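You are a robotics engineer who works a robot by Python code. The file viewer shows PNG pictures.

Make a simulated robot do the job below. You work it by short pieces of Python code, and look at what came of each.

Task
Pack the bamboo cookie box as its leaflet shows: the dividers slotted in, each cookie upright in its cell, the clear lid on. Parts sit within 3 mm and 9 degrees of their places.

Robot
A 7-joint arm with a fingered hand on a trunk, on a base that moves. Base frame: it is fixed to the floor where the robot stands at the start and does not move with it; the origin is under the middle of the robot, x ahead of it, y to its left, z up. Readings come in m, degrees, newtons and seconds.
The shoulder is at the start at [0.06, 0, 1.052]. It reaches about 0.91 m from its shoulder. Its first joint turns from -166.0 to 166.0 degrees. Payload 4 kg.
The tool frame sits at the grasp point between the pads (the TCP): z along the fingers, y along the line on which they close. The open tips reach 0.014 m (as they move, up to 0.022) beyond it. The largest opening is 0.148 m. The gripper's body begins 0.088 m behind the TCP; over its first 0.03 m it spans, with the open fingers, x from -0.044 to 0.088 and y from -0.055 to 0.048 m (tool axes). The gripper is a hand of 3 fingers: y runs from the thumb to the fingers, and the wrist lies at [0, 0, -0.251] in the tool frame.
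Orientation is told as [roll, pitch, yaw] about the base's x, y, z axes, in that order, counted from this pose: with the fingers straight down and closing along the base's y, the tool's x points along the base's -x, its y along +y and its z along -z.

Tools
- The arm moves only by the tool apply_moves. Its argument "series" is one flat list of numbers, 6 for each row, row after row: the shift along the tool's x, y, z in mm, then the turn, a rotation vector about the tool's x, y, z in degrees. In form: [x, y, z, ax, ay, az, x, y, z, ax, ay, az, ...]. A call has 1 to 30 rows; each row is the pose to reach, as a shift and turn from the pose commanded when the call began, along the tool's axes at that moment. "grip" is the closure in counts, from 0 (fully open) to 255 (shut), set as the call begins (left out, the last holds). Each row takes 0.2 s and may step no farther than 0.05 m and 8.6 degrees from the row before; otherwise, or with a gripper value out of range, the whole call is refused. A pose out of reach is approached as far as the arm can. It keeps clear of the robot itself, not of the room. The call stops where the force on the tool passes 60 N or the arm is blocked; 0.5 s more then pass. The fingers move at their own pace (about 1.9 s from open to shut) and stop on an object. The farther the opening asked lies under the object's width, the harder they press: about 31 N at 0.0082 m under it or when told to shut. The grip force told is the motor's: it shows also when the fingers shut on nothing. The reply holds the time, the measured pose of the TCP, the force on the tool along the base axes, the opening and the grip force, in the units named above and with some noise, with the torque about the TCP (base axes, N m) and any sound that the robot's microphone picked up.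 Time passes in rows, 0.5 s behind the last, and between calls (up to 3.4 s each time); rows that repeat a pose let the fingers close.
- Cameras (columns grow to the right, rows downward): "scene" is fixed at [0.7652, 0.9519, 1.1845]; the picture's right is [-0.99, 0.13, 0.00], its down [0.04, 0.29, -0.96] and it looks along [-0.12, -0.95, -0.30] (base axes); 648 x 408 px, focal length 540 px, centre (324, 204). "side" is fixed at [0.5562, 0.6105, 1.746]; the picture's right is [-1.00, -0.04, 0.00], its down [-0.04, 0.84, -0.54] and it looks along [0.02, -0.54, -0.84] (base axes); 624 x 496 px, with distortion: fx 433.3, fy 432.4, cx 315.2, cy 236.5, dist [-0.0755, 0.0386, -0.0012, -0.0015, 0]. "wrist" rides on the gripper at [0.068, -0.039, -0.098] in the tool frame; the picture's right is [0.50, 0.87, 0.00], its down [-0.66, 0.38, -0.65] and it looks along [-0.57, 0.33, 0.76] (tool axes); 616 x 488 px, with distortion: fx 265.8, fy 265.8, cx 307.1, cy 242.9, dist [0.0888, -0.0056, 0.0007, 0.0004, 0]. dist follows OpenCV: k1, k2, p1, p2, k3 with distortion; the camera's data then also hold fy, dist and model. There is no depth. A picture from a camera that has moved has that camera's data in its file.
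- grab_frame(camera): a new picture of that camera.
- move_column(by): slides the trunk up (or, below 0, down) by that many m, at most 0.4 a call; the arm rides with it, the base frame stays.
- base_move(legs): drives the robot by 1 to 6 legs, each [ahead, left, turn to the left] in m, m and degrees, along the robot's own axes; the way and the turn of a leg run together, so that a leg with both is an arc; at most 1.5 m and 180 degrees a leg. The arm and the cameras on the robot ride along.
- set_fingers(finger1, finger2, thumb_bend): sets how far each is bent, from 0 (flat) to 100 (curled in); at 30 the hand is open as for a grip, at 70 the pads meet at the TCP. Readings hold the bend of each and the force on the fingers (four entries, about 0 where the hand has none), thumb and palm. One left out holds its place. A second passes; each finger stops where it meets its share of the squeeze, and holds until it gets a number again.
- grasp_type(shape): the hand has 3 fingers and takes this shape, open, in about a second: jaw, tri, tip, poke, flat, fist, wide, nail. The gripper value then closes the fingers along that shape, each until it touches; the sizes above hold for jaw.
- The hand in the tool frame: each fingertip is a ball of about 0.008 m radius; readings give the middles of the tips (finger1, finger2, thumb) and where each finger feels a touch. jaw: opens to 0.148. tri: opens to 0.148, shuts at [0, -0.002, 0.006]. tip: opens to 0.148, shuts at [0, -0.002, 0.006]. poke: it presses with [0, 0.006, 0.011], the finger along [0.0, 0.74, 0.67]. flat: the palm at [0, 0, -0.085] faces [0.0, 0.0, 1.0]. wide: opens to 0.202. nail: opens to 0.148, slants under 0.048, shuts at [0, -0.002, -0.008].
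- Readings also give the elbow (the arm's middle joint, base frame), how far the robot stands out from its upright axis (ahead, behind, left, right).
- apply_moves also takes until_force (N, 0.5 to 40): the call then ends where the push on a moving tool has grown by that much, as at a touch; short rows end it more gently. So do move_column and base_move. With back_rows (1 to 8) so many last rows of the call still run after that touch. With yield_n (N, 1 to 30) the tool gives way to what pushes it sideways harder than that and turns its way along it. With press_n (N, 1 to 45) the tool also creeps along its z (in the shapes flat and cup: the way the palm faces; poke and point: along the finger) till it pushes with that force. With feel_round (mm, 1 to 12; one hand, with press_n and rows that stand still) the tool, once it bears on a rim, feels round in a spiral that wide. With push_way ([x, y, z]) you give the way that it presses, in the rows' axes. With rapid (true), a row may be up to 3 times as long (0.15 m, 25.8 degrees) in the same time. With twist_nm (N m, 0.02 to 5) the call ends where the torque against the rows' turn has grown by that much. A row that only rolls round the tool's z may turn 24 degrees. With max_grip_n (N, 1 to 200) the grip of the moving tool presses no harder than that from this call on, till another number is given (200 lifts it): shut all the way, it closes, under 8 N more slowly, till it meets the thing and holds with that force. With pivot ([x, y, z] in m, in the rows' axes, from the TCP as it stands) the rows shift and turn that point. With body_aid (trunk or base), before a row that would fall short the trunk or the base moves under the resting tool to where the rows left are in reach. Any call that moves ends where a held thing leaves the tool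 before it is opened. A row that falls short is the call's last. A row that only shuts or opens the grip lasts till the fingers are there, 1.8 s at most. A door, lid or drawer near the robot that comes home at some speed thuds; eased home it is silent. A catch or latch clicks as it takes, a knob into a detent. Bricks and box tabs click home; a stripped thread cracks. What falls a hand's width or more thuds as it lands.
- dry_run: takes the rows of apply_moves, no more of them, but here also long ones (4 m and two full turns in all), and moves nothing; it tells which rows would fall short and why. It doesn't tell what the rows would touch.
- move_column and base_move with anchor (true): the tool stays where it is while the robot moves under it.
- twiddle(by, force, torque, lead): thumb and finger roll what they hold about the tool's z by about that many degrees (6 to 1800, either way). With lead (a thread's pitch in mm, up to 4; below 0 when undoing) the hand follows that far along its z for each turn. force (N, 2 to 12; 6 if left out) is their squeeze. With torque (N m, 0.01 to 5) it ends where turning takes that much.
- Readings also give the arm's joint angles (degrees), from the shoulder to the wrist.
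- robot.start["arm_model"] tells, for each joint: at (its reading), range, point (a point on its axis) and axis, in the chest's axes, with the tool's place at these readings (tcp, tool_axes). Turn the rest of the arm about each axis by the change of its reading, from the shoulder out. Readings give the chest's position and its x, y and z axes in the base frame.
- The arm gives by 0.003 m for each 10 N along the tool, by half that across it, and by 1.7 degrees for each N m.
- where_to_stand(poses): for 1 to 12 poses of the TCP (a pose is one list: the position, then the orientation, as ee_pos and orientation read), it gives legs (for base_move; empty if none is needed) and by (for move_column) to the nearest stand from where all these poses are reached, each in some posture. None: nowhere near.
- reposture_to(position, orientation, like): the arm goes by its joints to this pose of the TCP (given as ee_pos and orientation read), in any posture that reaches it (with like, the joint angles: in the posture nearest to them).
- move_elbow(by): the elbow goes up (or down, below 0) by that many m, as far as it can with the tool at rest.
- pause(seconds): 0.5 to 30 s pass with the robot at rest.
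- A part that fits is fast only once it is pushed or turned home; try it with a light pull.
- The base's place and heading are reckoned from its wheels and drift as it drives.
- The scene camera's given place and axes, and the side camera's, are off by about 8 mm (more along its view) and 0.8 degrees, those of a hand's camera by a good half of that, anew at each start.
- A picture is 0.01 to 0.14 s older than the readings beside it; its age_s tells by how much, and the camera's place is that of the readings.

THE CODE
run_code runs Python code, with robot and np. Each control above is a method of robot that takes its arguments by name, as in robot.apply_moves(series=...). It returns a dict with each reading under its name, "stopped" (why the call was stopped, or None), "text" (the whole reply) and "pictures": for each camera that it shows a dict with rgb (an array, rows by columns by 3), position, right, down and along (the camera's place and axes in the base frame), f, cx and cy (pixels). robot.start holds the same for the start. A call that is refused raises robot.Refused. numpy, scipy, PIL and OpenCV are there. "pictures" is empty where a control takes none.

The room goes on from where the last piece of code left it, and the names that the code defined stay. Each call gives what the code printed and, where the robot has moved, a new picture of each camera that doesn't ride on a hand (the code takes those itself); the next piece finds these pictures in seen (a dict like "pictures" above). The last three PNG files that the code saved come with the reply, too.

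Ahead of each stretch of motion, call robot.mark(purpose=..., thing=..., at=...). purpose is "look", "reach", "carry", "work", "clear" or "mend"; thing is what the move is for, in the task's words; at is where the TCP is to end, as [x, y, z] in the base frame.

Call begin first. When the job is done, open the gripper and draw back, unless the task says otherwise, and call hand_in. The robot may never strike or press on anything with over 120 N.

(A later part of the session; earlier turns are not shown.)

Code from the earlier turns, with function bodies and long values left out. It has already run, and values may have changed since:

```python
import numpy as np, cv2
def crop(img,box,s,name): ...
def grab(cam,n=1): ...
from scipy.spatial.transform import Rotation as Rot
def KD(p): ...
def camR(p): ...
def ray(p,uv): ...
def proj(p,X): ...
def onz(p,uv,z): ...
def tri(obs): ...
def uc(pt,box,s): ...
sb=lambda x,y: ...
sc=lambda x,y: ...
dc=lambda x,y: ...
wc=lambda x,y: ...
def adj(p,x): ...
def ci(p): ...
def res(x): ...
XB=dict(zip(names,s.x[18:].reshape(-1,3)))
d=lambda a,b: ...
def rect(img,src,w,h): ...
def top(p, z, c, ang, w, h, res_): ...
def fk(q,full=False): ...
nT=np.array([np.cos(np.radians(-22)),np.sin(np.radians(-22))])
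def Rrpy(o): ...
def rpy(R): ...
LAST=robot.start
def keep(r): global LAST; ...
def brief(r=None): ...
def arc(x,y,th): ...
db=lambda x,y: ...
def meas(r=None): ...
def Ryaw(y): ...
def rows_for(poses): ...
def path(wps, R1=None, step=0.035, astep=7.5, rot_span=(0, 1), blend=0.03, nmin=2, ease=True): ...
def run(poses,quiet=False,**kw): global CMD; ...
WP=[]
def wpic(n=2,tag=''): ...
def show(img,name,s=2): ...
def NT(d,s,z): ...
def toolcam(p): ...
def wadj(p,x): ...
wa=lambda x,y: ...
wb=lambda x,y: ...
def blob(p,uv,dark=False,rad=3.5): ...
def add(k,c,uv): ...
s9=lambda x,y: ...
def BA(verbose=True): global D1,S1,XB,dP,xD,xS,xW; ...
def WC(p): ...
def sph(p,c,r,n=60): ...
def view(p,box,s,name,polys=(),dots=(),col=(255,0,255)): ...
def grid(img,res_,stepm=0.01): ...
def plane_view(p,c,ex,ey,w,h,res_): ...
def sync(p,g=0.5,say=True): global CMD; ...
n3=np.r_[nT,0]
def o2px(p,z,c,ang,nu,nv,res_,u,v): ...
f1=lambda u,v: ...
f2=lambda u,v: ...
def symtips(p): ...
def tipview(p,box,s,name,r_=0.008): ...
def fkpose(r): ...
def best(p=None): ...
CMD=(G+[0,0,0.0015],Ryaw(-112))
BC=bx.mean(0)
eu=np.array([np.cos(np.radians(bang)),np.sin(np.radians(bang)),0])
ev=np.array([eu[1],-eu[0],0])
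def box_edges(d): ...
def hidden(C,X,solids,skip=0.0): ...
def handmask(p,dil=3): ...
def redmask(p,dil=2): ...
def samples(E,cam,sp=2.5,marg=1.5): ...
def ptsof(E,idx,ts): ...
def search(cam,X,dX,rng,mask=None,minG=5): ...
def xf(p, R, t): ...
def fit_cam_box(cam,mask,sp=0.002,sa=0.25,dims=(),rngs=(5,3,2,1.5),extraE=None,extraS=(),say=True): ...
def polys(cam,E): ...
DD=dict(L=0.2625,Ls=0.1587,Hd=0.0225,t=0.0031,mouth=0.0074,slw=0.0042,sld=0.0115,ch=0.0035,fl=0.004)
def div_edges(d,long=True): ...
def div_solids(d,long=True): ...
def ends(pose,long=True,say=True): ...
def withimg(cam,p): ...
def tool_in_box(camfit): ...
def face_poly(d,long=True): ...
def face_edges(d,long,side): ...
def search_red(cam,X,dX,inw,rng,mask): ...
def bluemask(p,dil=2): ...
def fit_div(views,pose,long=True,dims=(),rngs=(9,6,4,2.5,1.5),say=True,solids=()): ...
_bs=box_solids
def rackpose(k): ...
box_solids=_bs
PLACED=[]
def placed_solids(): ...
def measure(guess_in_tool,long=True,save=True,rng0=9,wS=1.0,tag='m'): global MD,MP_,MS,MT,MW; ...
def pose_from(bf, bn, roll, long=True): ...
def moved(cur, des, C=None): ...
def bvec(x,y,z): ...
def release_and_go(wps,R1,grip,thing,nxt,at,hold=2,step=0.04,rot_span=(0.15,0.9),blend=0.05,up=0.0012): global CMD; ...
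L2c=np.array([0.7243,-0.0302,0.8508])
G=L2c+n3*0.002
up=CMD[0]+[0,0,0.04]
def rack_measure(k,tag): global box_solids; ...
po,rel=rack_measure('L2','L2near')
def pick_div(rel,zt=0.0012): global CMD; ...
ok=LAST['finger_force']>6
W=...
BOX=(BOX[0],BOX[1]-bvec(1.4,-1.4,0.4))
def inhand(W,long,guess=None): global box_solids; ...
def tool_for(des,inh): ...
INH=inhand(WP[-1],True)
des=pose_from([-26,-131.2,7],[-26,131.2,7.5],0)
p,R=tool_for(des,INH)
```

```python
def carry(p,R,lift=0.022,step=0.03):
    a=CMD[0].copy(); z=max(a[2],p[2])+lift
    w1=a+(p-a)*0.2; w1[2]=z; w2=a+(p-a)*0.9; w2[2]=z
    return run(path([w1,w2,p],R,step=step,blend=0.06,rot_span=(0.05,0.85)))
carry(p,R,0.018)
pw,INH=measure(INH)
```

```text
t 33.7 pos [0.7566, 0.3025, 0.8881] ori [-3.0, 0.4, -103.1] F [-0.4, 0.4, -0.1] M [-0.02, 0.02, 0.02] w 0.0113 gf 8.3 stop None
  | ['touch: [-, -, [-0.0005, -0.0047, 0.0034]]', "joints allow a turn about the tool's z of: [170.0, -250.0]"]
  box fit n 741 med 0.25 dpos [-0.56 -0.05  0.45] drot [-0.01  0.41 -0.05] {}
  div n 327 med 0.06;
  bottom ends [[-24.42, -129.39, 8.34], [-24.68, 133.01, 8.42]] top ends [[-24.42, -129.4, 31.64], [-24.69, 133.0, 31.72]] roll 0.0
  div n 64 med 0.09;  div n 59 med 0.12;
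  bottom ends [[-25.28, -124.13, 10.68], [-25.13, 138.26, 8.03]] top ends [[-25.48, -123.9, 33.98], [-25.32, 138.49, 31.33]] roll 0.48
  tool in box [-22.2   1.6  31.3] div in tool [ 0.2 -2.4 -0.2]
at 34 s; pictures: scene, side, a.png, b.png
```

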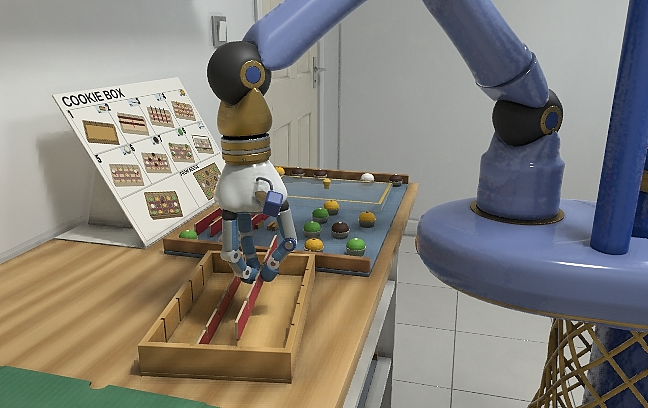

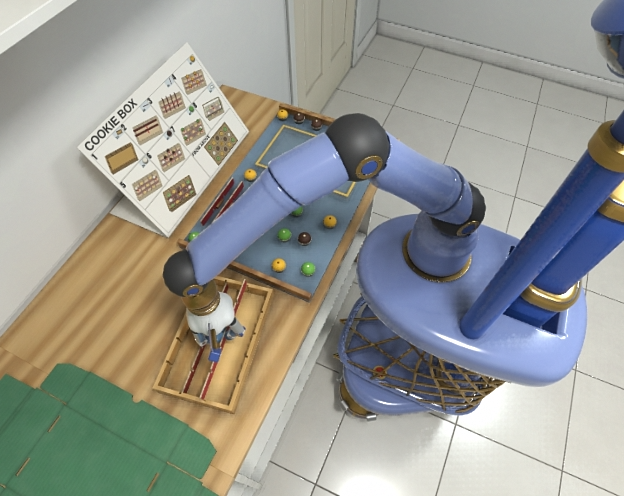

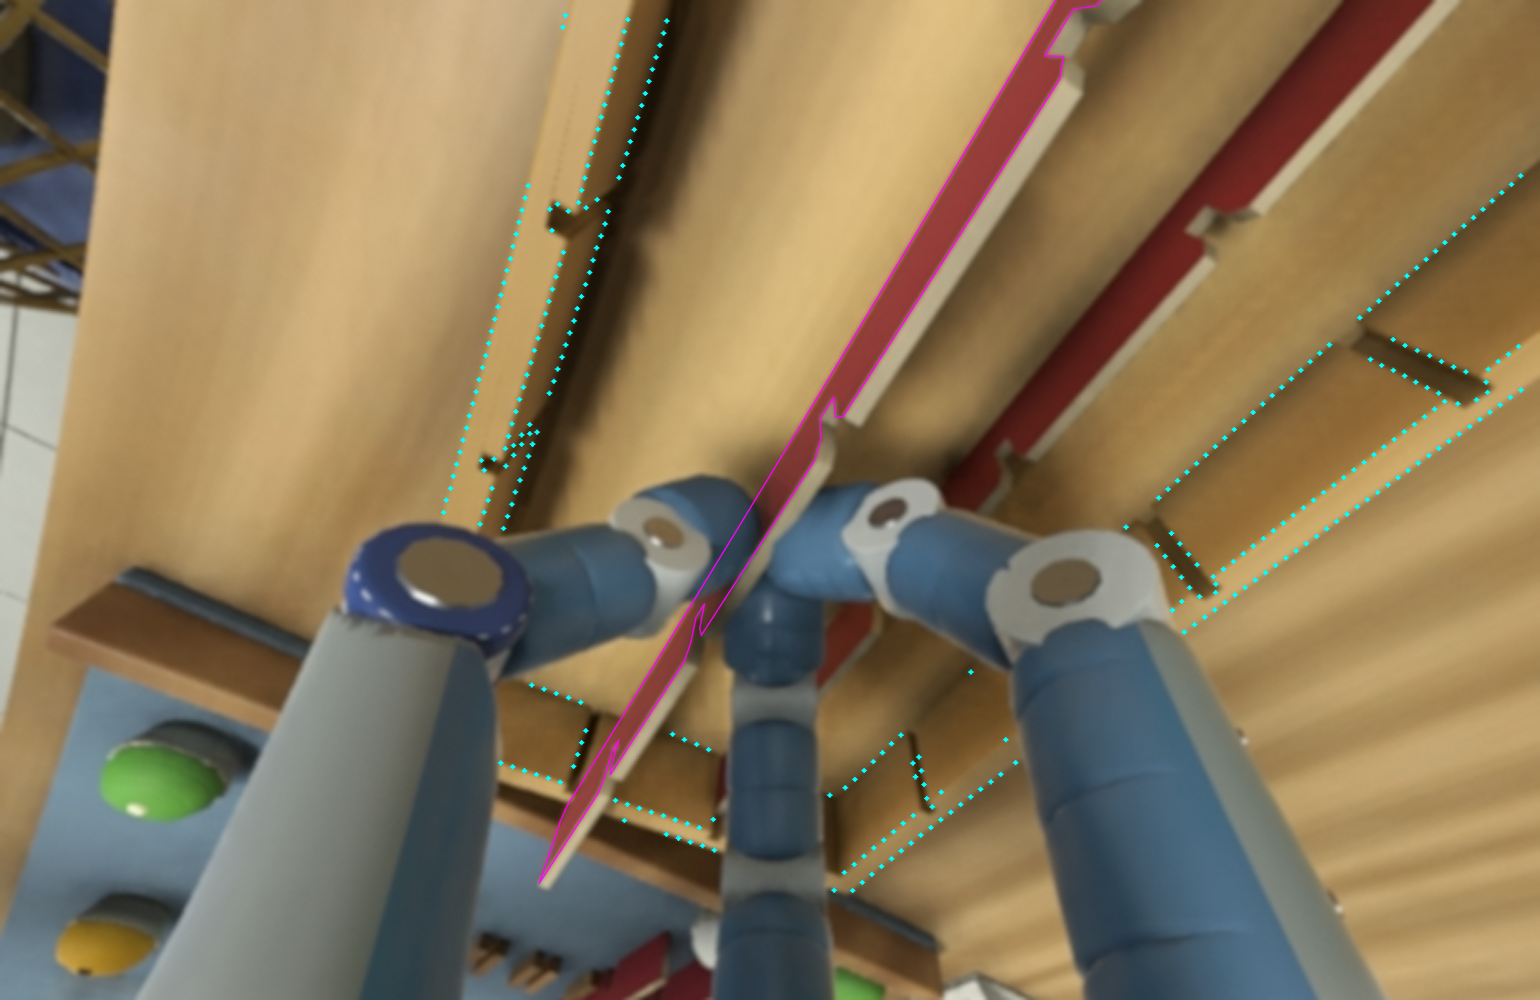

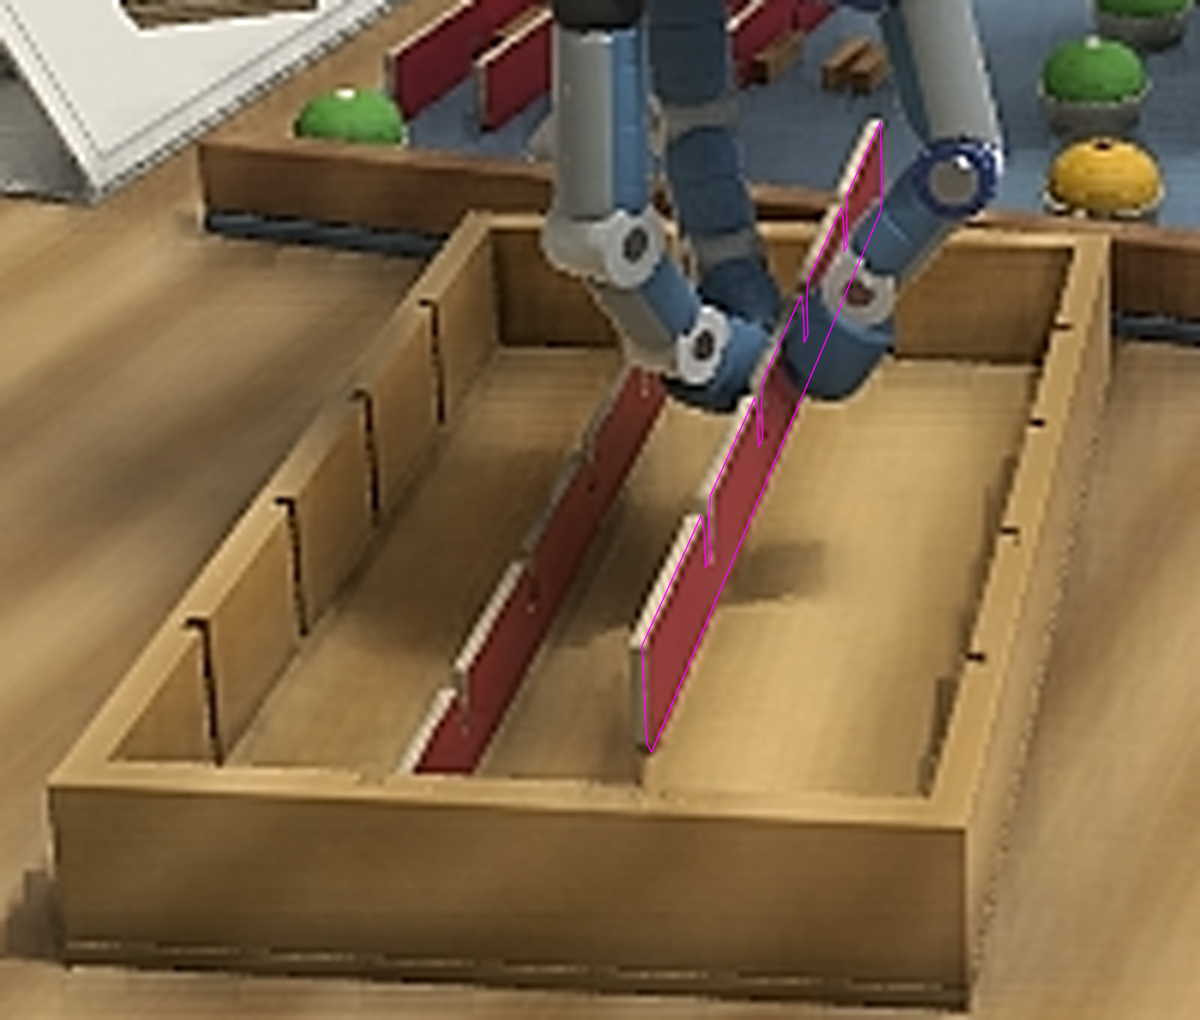

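```python
des=pose_from([-26,-131.2,3],[-26,131.2,3],0)
p,R=moved(pw,des)
run(path([p],R,step=0.004))
pw,INH=measure(INH)
```

```text
t 34.6 pos [0.7535, 0.3002, 0.8842] ori [-3.0, 0.4, -103.1] F [-0.7, 0.1, -0.4] M [-0.01, 0.02, 0.04] w 0.0113 gf 8.7 stop None
  | ['touch: [-, -, [-0.0006, -0.005, 0.0042]]', "joints allow a turn about the tool's z of: [170.0, -250.0]"]
  box fit n 733 med 0.26 dpos [ 0.44 -0.11  0.2 ] drot [ 0.01  0.29 -0.05] {}
  div n 312 med 0.06;
  bottom ends [[-26.15, -131.92, 3.66], [-26.47, 130.48, 3.45]] top ends [[-26.21, -131.9, 26.96], [-26.53, 130.5, 26.75]] roll 0.14
  div n 62 med 0.1;  div n 59 med 0.11;
  bottom ends [[-26.04, -129.25, 3.66], [-27.62, 133.14, 5.3]] top ends [[-26.21, -129.4, 26.96], [-27.8, 132.99, 28.6]] roll 0.43
  tool in box [-23.9  -0.9  26.4] div in tool [ 0.2 -2.5 -0.3]
at 35 s; pictures: scene, side, a.png, b.png
```

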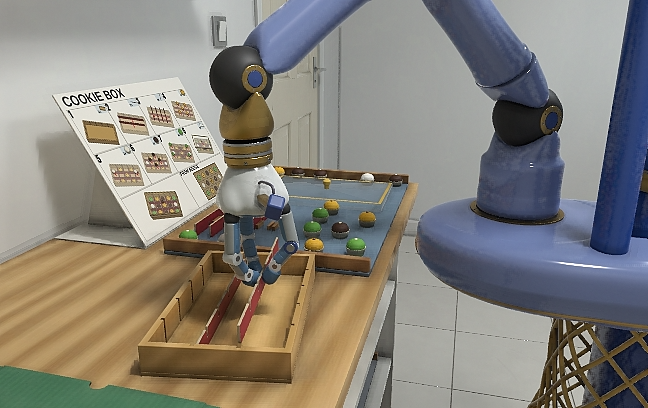

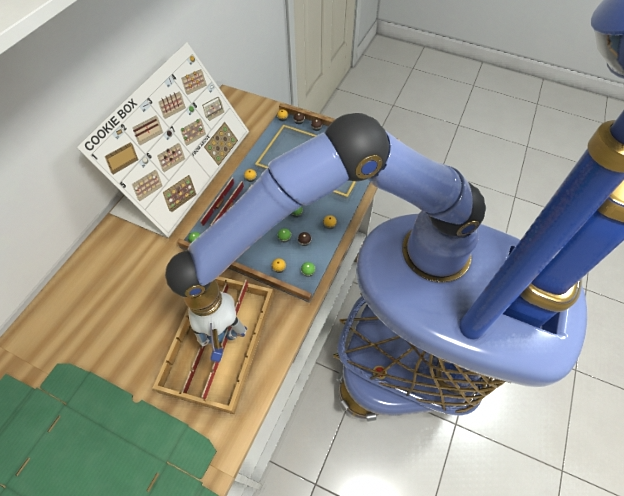

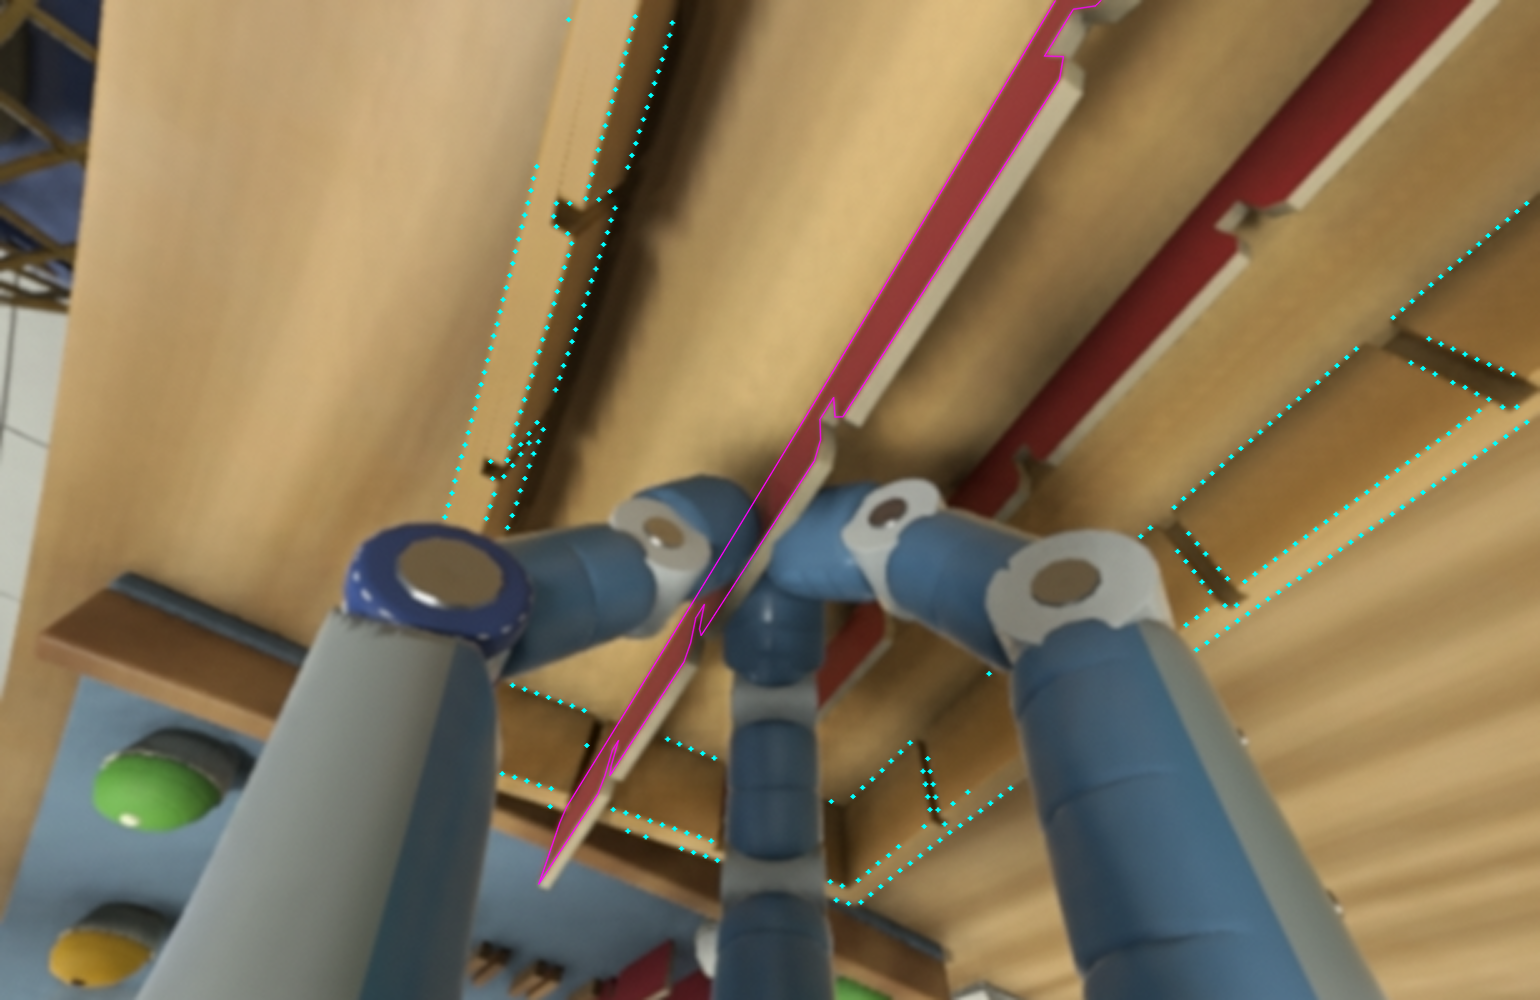

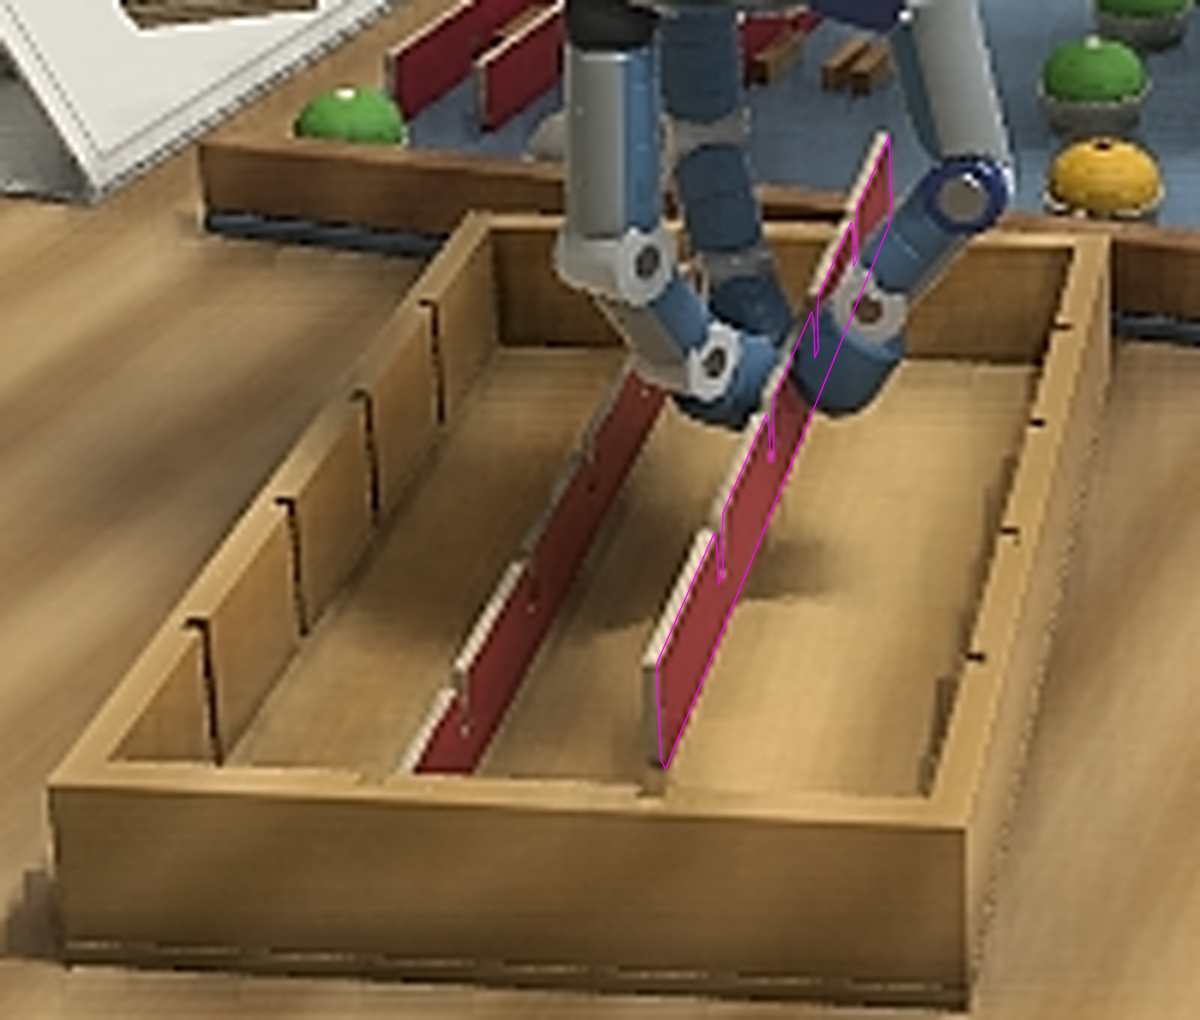

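```python
def enter(dx,dy,zs=(1.5,4,7,10),dyaw=0):
    P0=CMD[0].copy();Rc=Rot.from_euler('z',dyaw,degrees=True).as_matrix()@CMD[1]
    return run([(P0+bvec(dx,dy,-z),Rc) for z in zs],until_force=4)
robot.mark(purpose='work',thing='long divider',at=(CMD[0]+bvec(0,0.6,-37)).tolist())
enter(0.35,0.6)
pw,INH=measure(INH)
```

```text
t 35.7 pos [0.7539, 0.2995, 0.8726] ori [-3.0, 0.3, -103.1] F [0.3, 0.2, -0.5] M [0.0, -0.03, -0.01] w 0.0113 gf 8.2 stop None
  | ['touch: [-, -, [0.0009, -0.0045, 0.004]]', "joints allow a turn about the tool's z of: [170.0, -250.0]"]
  box fit n 714 med 0.29 dpos [0.3  0.1  0.23] drot [0.02 0.34 0.08] {}
  div n 301 med 0.05;
  bottom ends [[-26.08, -132.75, -3.87], [-25.91, 129.49, -12.89]] top ends [[-26.37, -131.95, 19.42], [-26.2, 130.29, 10.4]] roll 0.71
  div n 68 med 0.09;  div n 41 med 0.12;
  bottom ends [[-26.87, -127.65, -1.89], [-26.7, 134.57, -11.73]] top ends [[-27.2, -126.77, 21.39], [-27.02, 135.44, 11.55]] roll 0.8
  tool in box [-23.9  -1.3  15. ] div in tool [ 0.5 -2.4  0.2]
at 36 s; pictures: scene, side, a.png, b.png
```

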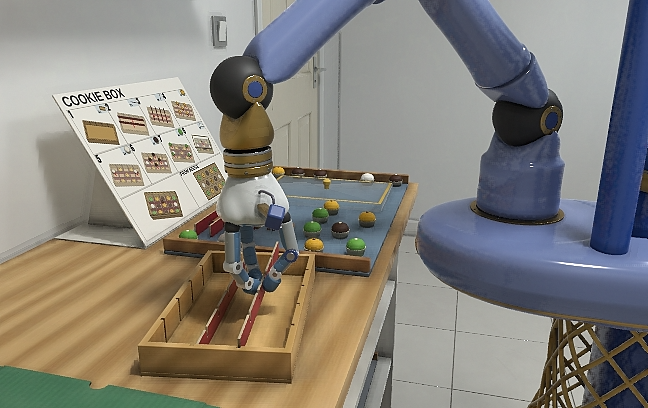

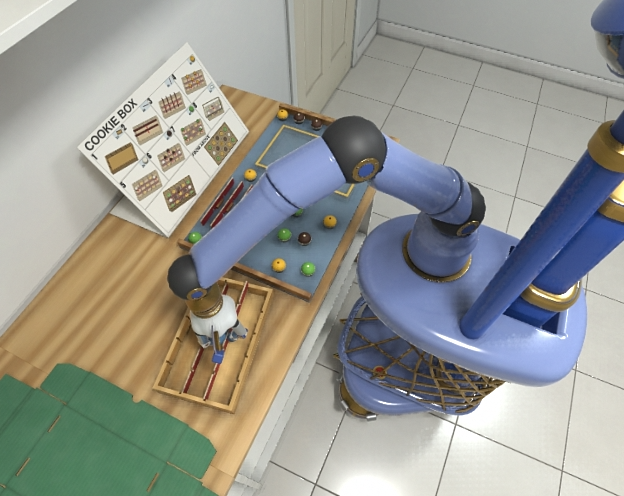

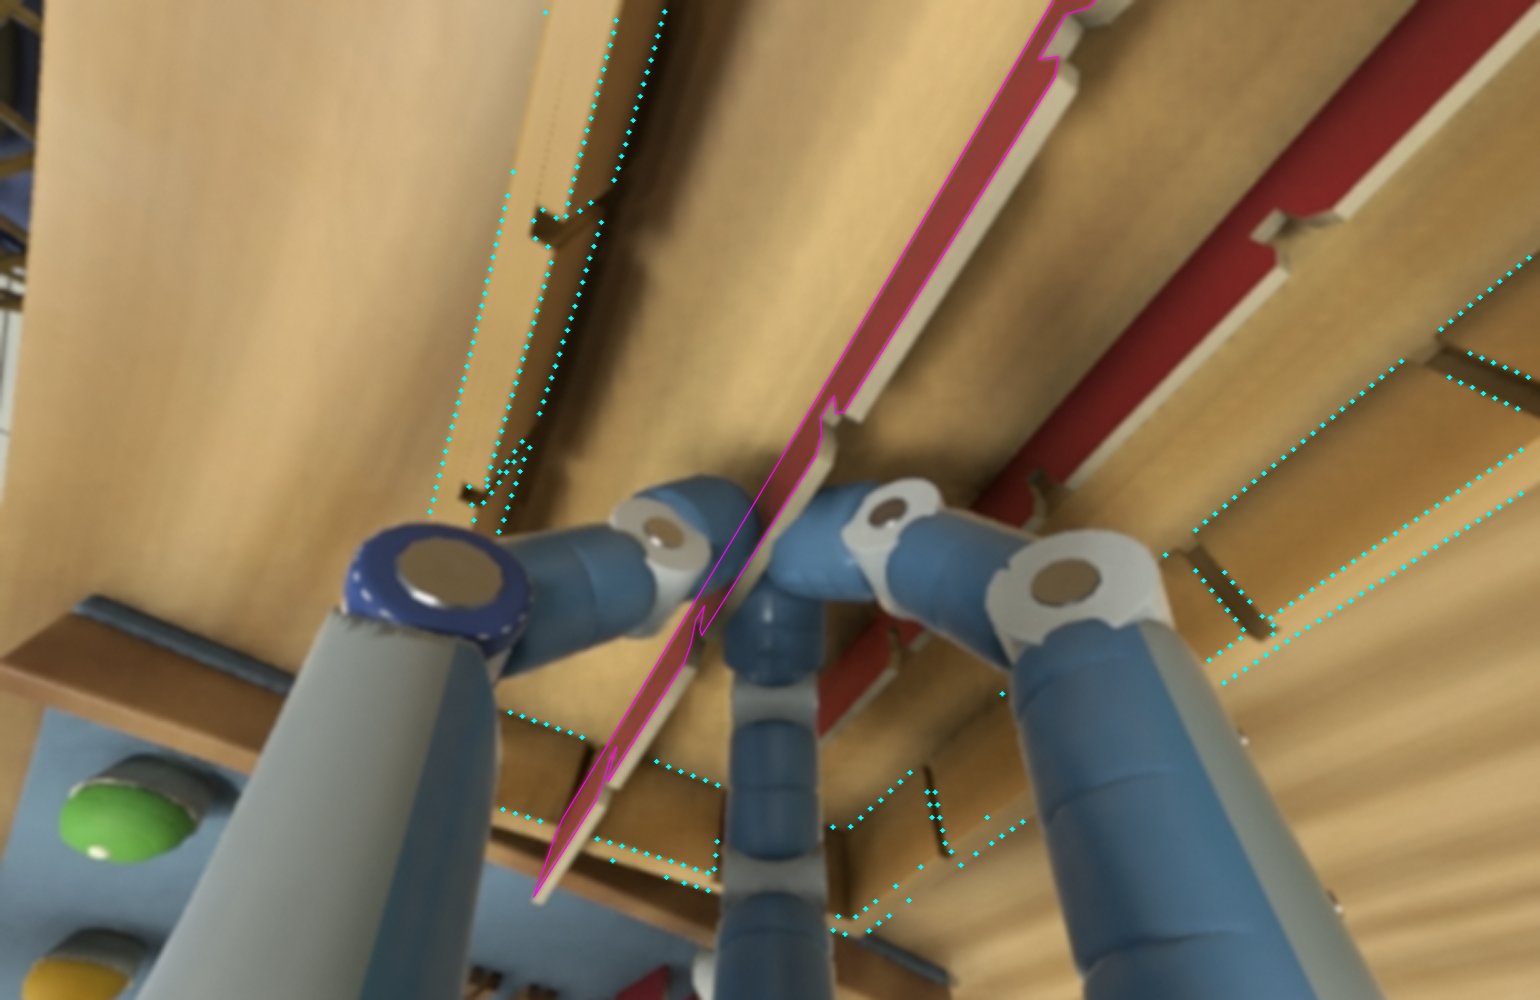

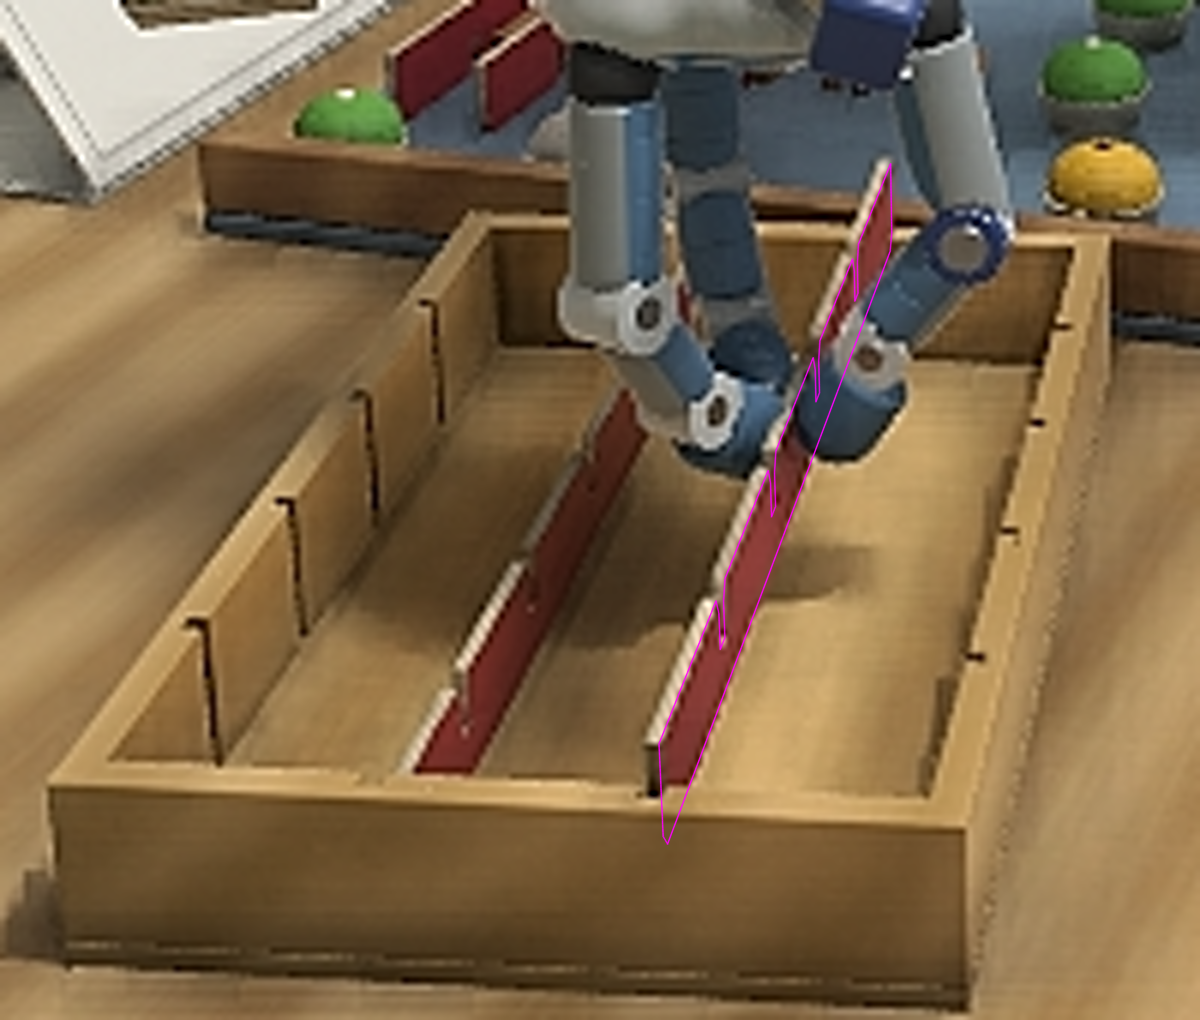

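```python
P0=CMD[0].copy();Rc=CMD[1]
des=pose_from([-26,-131.0,-12.5],[-26,131.4,-13.5],0.3)
p,R=moved(pw,des)
run([(P0+bvec(0,1.2,0),Rc)]+path([p],R,step=0.002,nmin=3)[1:],until_force=4)
pw,INH=measure(INH)
```

```text
t 36.7 pos [0.7545, 0.2992, 0.8678] ori [-3.4, 2.1, -103.1] F [-0.2, -0.1, 1.1] M [0.01, 0.0, -0.03] w 0.0113 gf 8.3 stop None
  | ['touch: [-, -, [0.0005, -0.005, 0.0038]]', "joints allow a turn about the tool's z of: [170.0, -250.0]"]
  box fit n 715 med 0.31 dpos [ 1.23 -0.19  1.25] drot [ 0.04  0.32 -0.03] {}
  div n 267 med 0.05;
  bottom ends [[-26.1, -131.02, -15.07], [-25.9, 131.33, -9.82]] top ends [[-26.21, -131.48, 8.23], [-26.0, 130.86, 13.48]] roll 0.26
  div n 53 med 0.11;  div n 44 med 0.1;
  bottom ends [[-25.72, -128.48, -15.41], [-26.97, 133.8, -7.76]] top ends [[-25.97, -129.16, 7.88], [-27.21, 133.12, 15.53]] roll 0.61
  tool in box [-23.7  -0.7  10.5] div in tool [ 0.3 -2.5 -0.1]
at 37 s; pictures: scene, side, a.png, b.png
```

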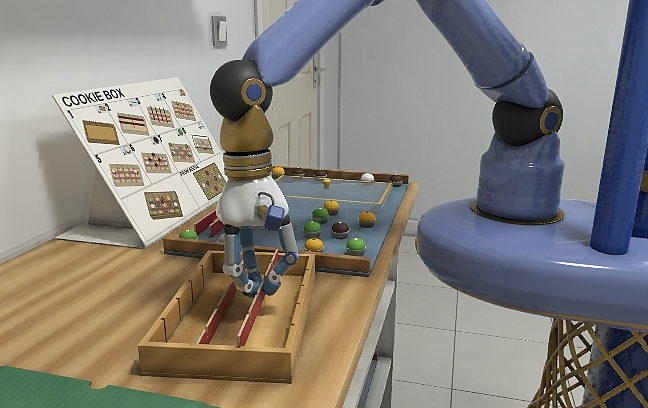

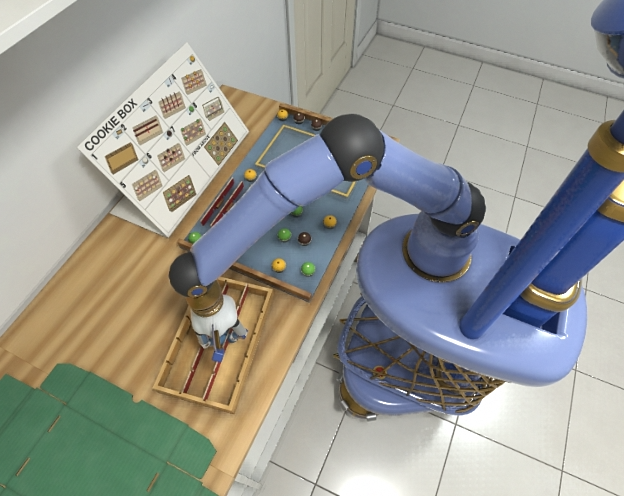

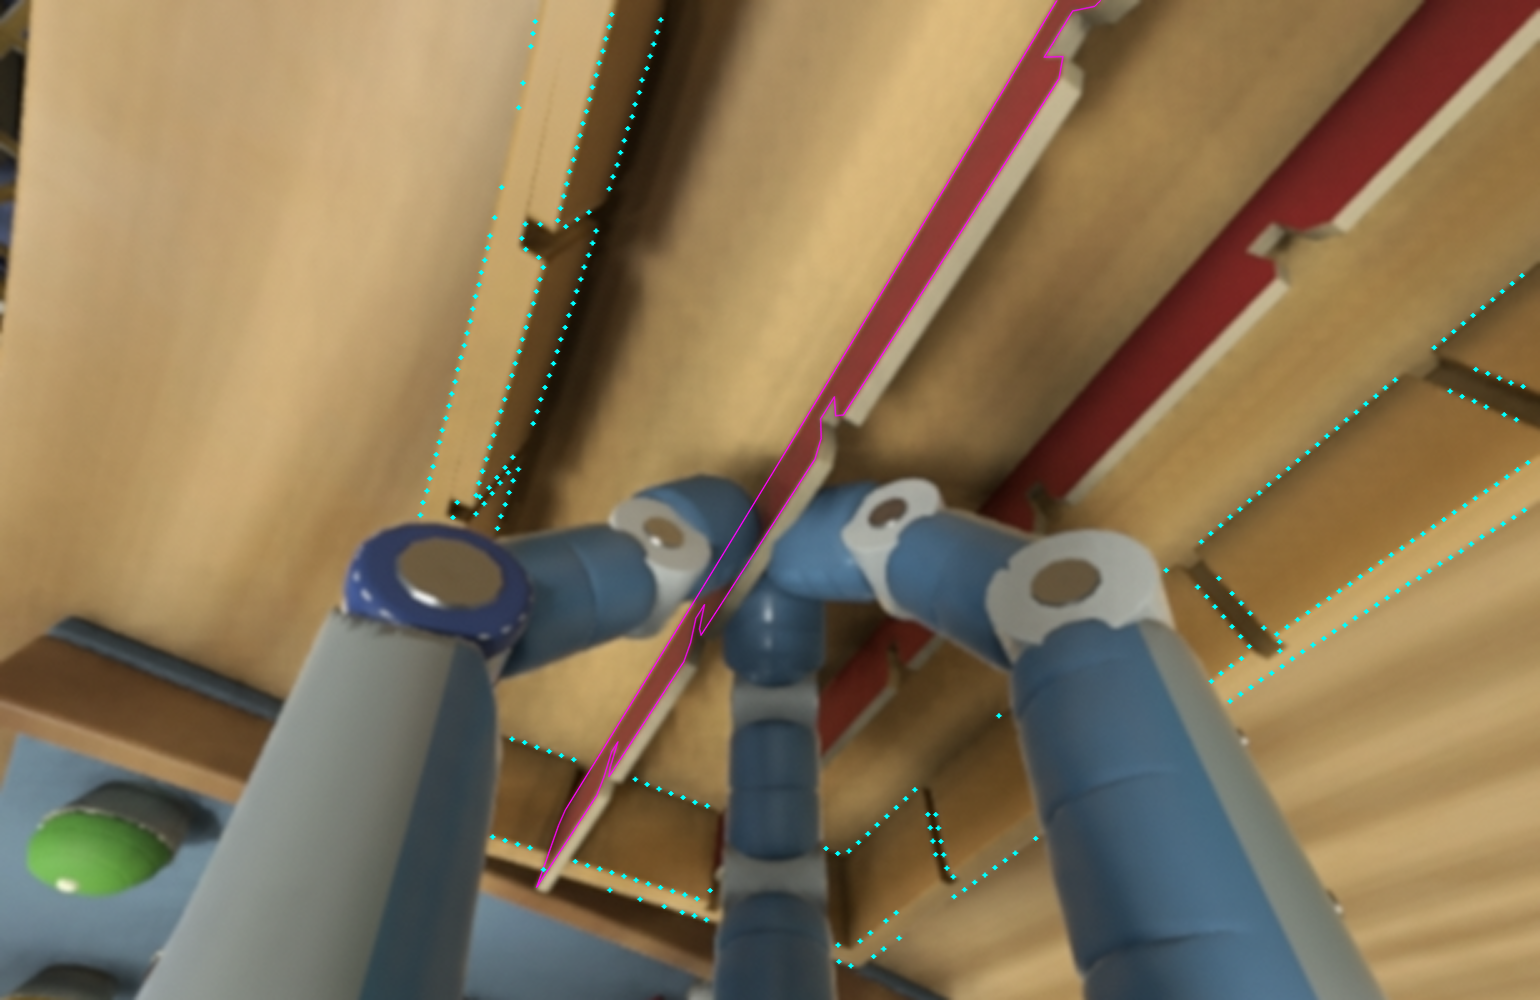

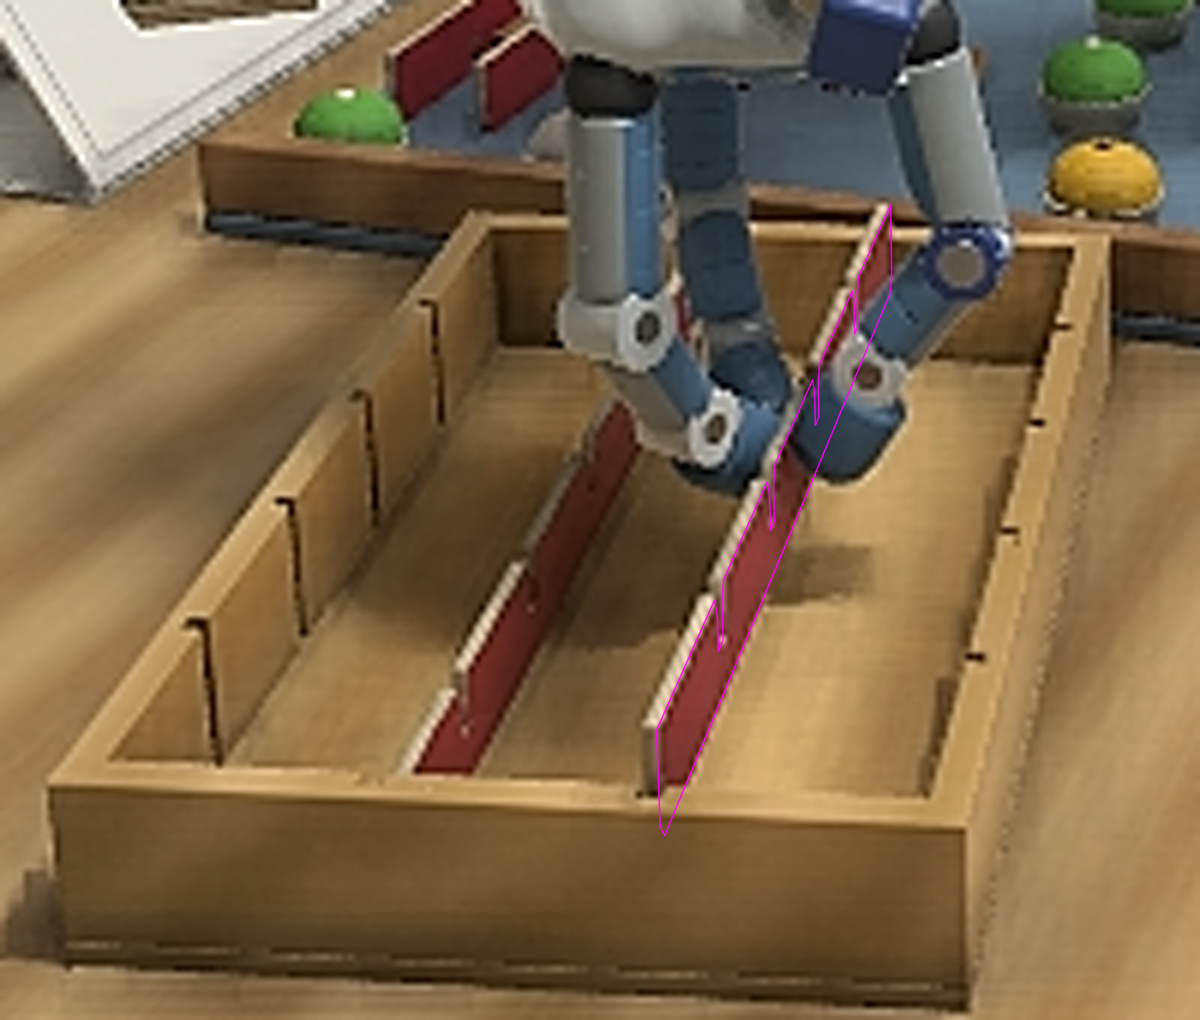

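```python
def seat(cur,x=None,y=None,over=0.7):
    zb=-34-over
    des=pose_from([x,-131.2,zb],[x,131.2,zb],0) if x is not None else pose_from(*short_ends(y,zb),0)
    p,R=moved(cur,des)
    return run(path([p],R,step=0.005,rot_span=(0,0.6)),until_force=4)
seat(pw,x=-26)
pw,INH=measure(INH)
```

```text
t 38.3 pos [0.7549, 0.3001, 0.847] ori [-3.9, 1.1, -103.0] F [0.2, 0.3, 1.0] M [-0.01, 0.01, -0.03] w 0.0112 gf 8.4 stop None
  | ['touch: [-, -, [0.0001, -0.0052, 0.0043]]', "joints allow a turn about the tool's z of: [170.0, -250.0]"]
  box fit n 705 med 0.28 dpos [1.22 0.41 0.11] drot [-0.03  0.12 -0.02] {}
  div n 199 med 0.05;
  bottom ends [[-26.07, -131.28, -34.06], [-26.0, 131.12, -34.78]] top ends [[-26.0, -131.21, -10.76], [-25.93, 131.19, -11.48]] roll -0.18
  div n 39 med 0.1;  div n 25 med 0.11;
  bottom ends [[-25.31, -123.75, -35.55], [-27.45, 138.59, -30.31]] top ends [[-25.36, -124.21, -12.26], [-27.5, 138.13, -7.02]] roll 0.12
  tool in box [-23.8  -0.5 -10.9] div in tool [ 0.4 -2.1  0.4]
at 38 s; pictures: scene, side, a.png, b.png
```

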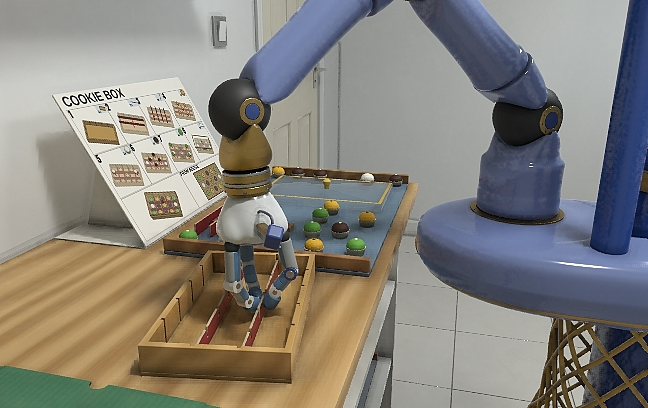

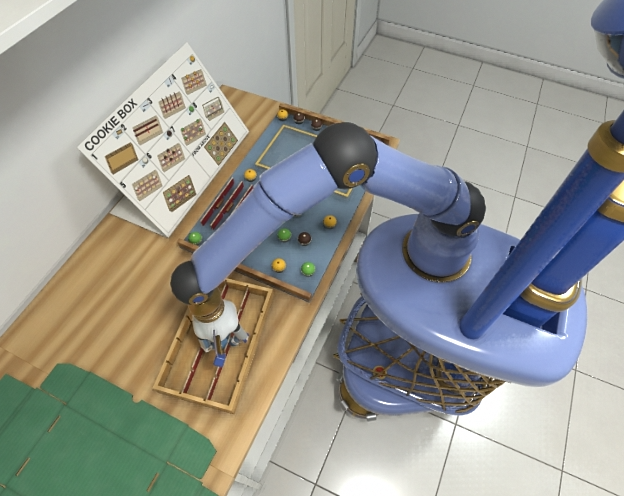

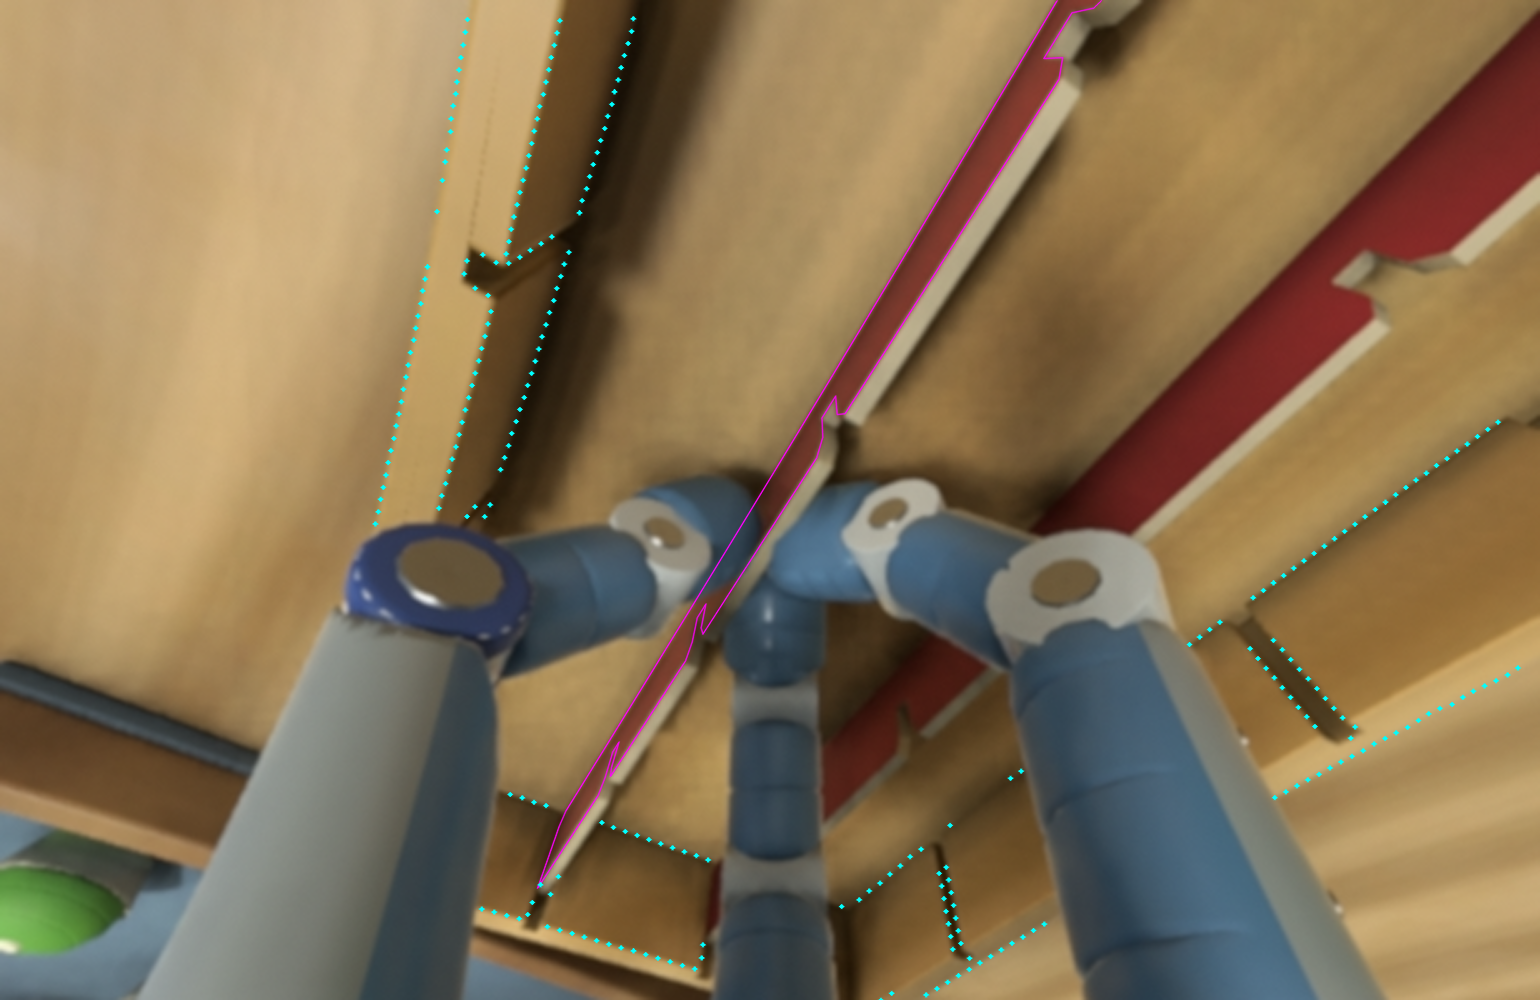

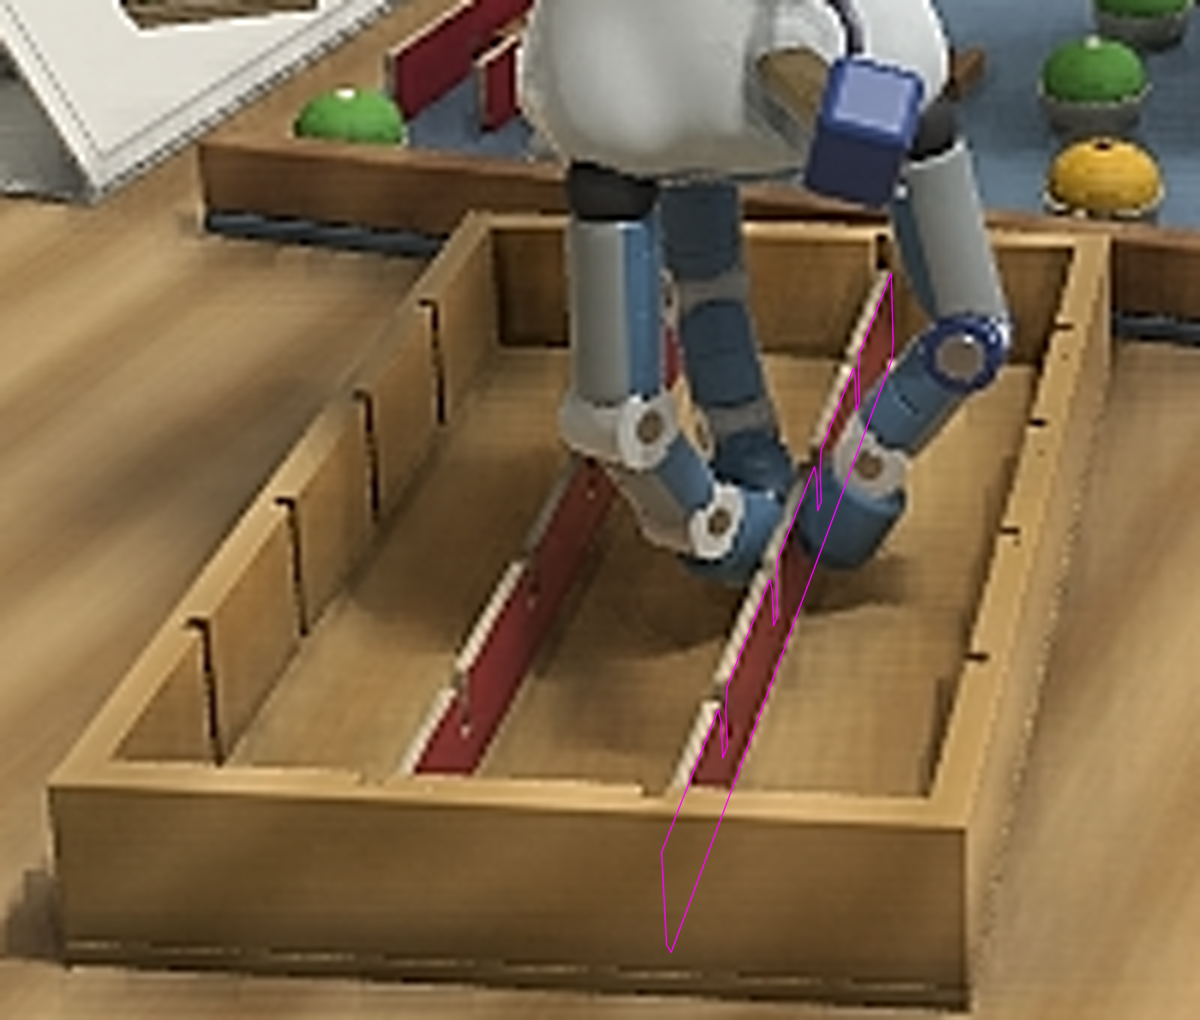

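```python
PLACED.append(((np.eye(3),np.array([-0.026,0,-0.034+DD['Hd']])),True))
def short_ends(u,zb,z2=None): return [79.25,u,zb],[-79.25,u,zb if z2 is None else z2]
def to_rack(k,thing):
    c=(XB[k+'far']+XB[k+'near'])/2; c=NT(c[:2]@nT,0.2438,0.8508); G=c+n3*0.002; G[2]=0.8518
    up=CMD[0]+[0,0,0.04]
    release_and_go([up,up+[0,-0.02,0.02],G+[0.005,0.03,0.055],G+[0,0,0.024]],Ryaw(-112),215,thing,'short divider',G,rot_span=(0,0.85),blend=0.08)
    return rack_measure(k,k+'near')
po,rel=to_rack('S1','long divider')
```

```text
t 40.4 pos [0.7551, 0.3016, 0.8862] ori [-3.9, 1.1, -103.0] F [-0.5, -0.2, 0.8] M [0.0, 0.03, -0.02] w 0.0245 gf 0.1 stop None
  | ["joints allow a turn about the tool's z of: [170.0, -250.0]"]
t 43.2 pos [0.7563, -0.0437, 0.8758] ori [0.1, 0.1, -111.9] F [-0.5, 0.1, -0.8] M [-0.03, 0.01, 0.02] w 0.0245 gf 0.1 stop None
  | ["joints allow a turn about the tool's z of: [210.0, -220.0]"]
  cam tool [ 0.7563 -0.0419  0.8753] [ 5.0000e-02  1.5000e-01 -1.1185e+02] minus cmd [-0.6  0.9 -0.5] [ 0.13 -0.1   0.15]
  div n 263 med 0.05;
 S1 [ 0.754  -0.0418  0.8491] in tool [-0.8 -2.2 26.2] yaw in tool 0.36 fk [ 0.7571 -0.0435  0.8767]
at 43 s; pictures: scene, side, a.png
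```

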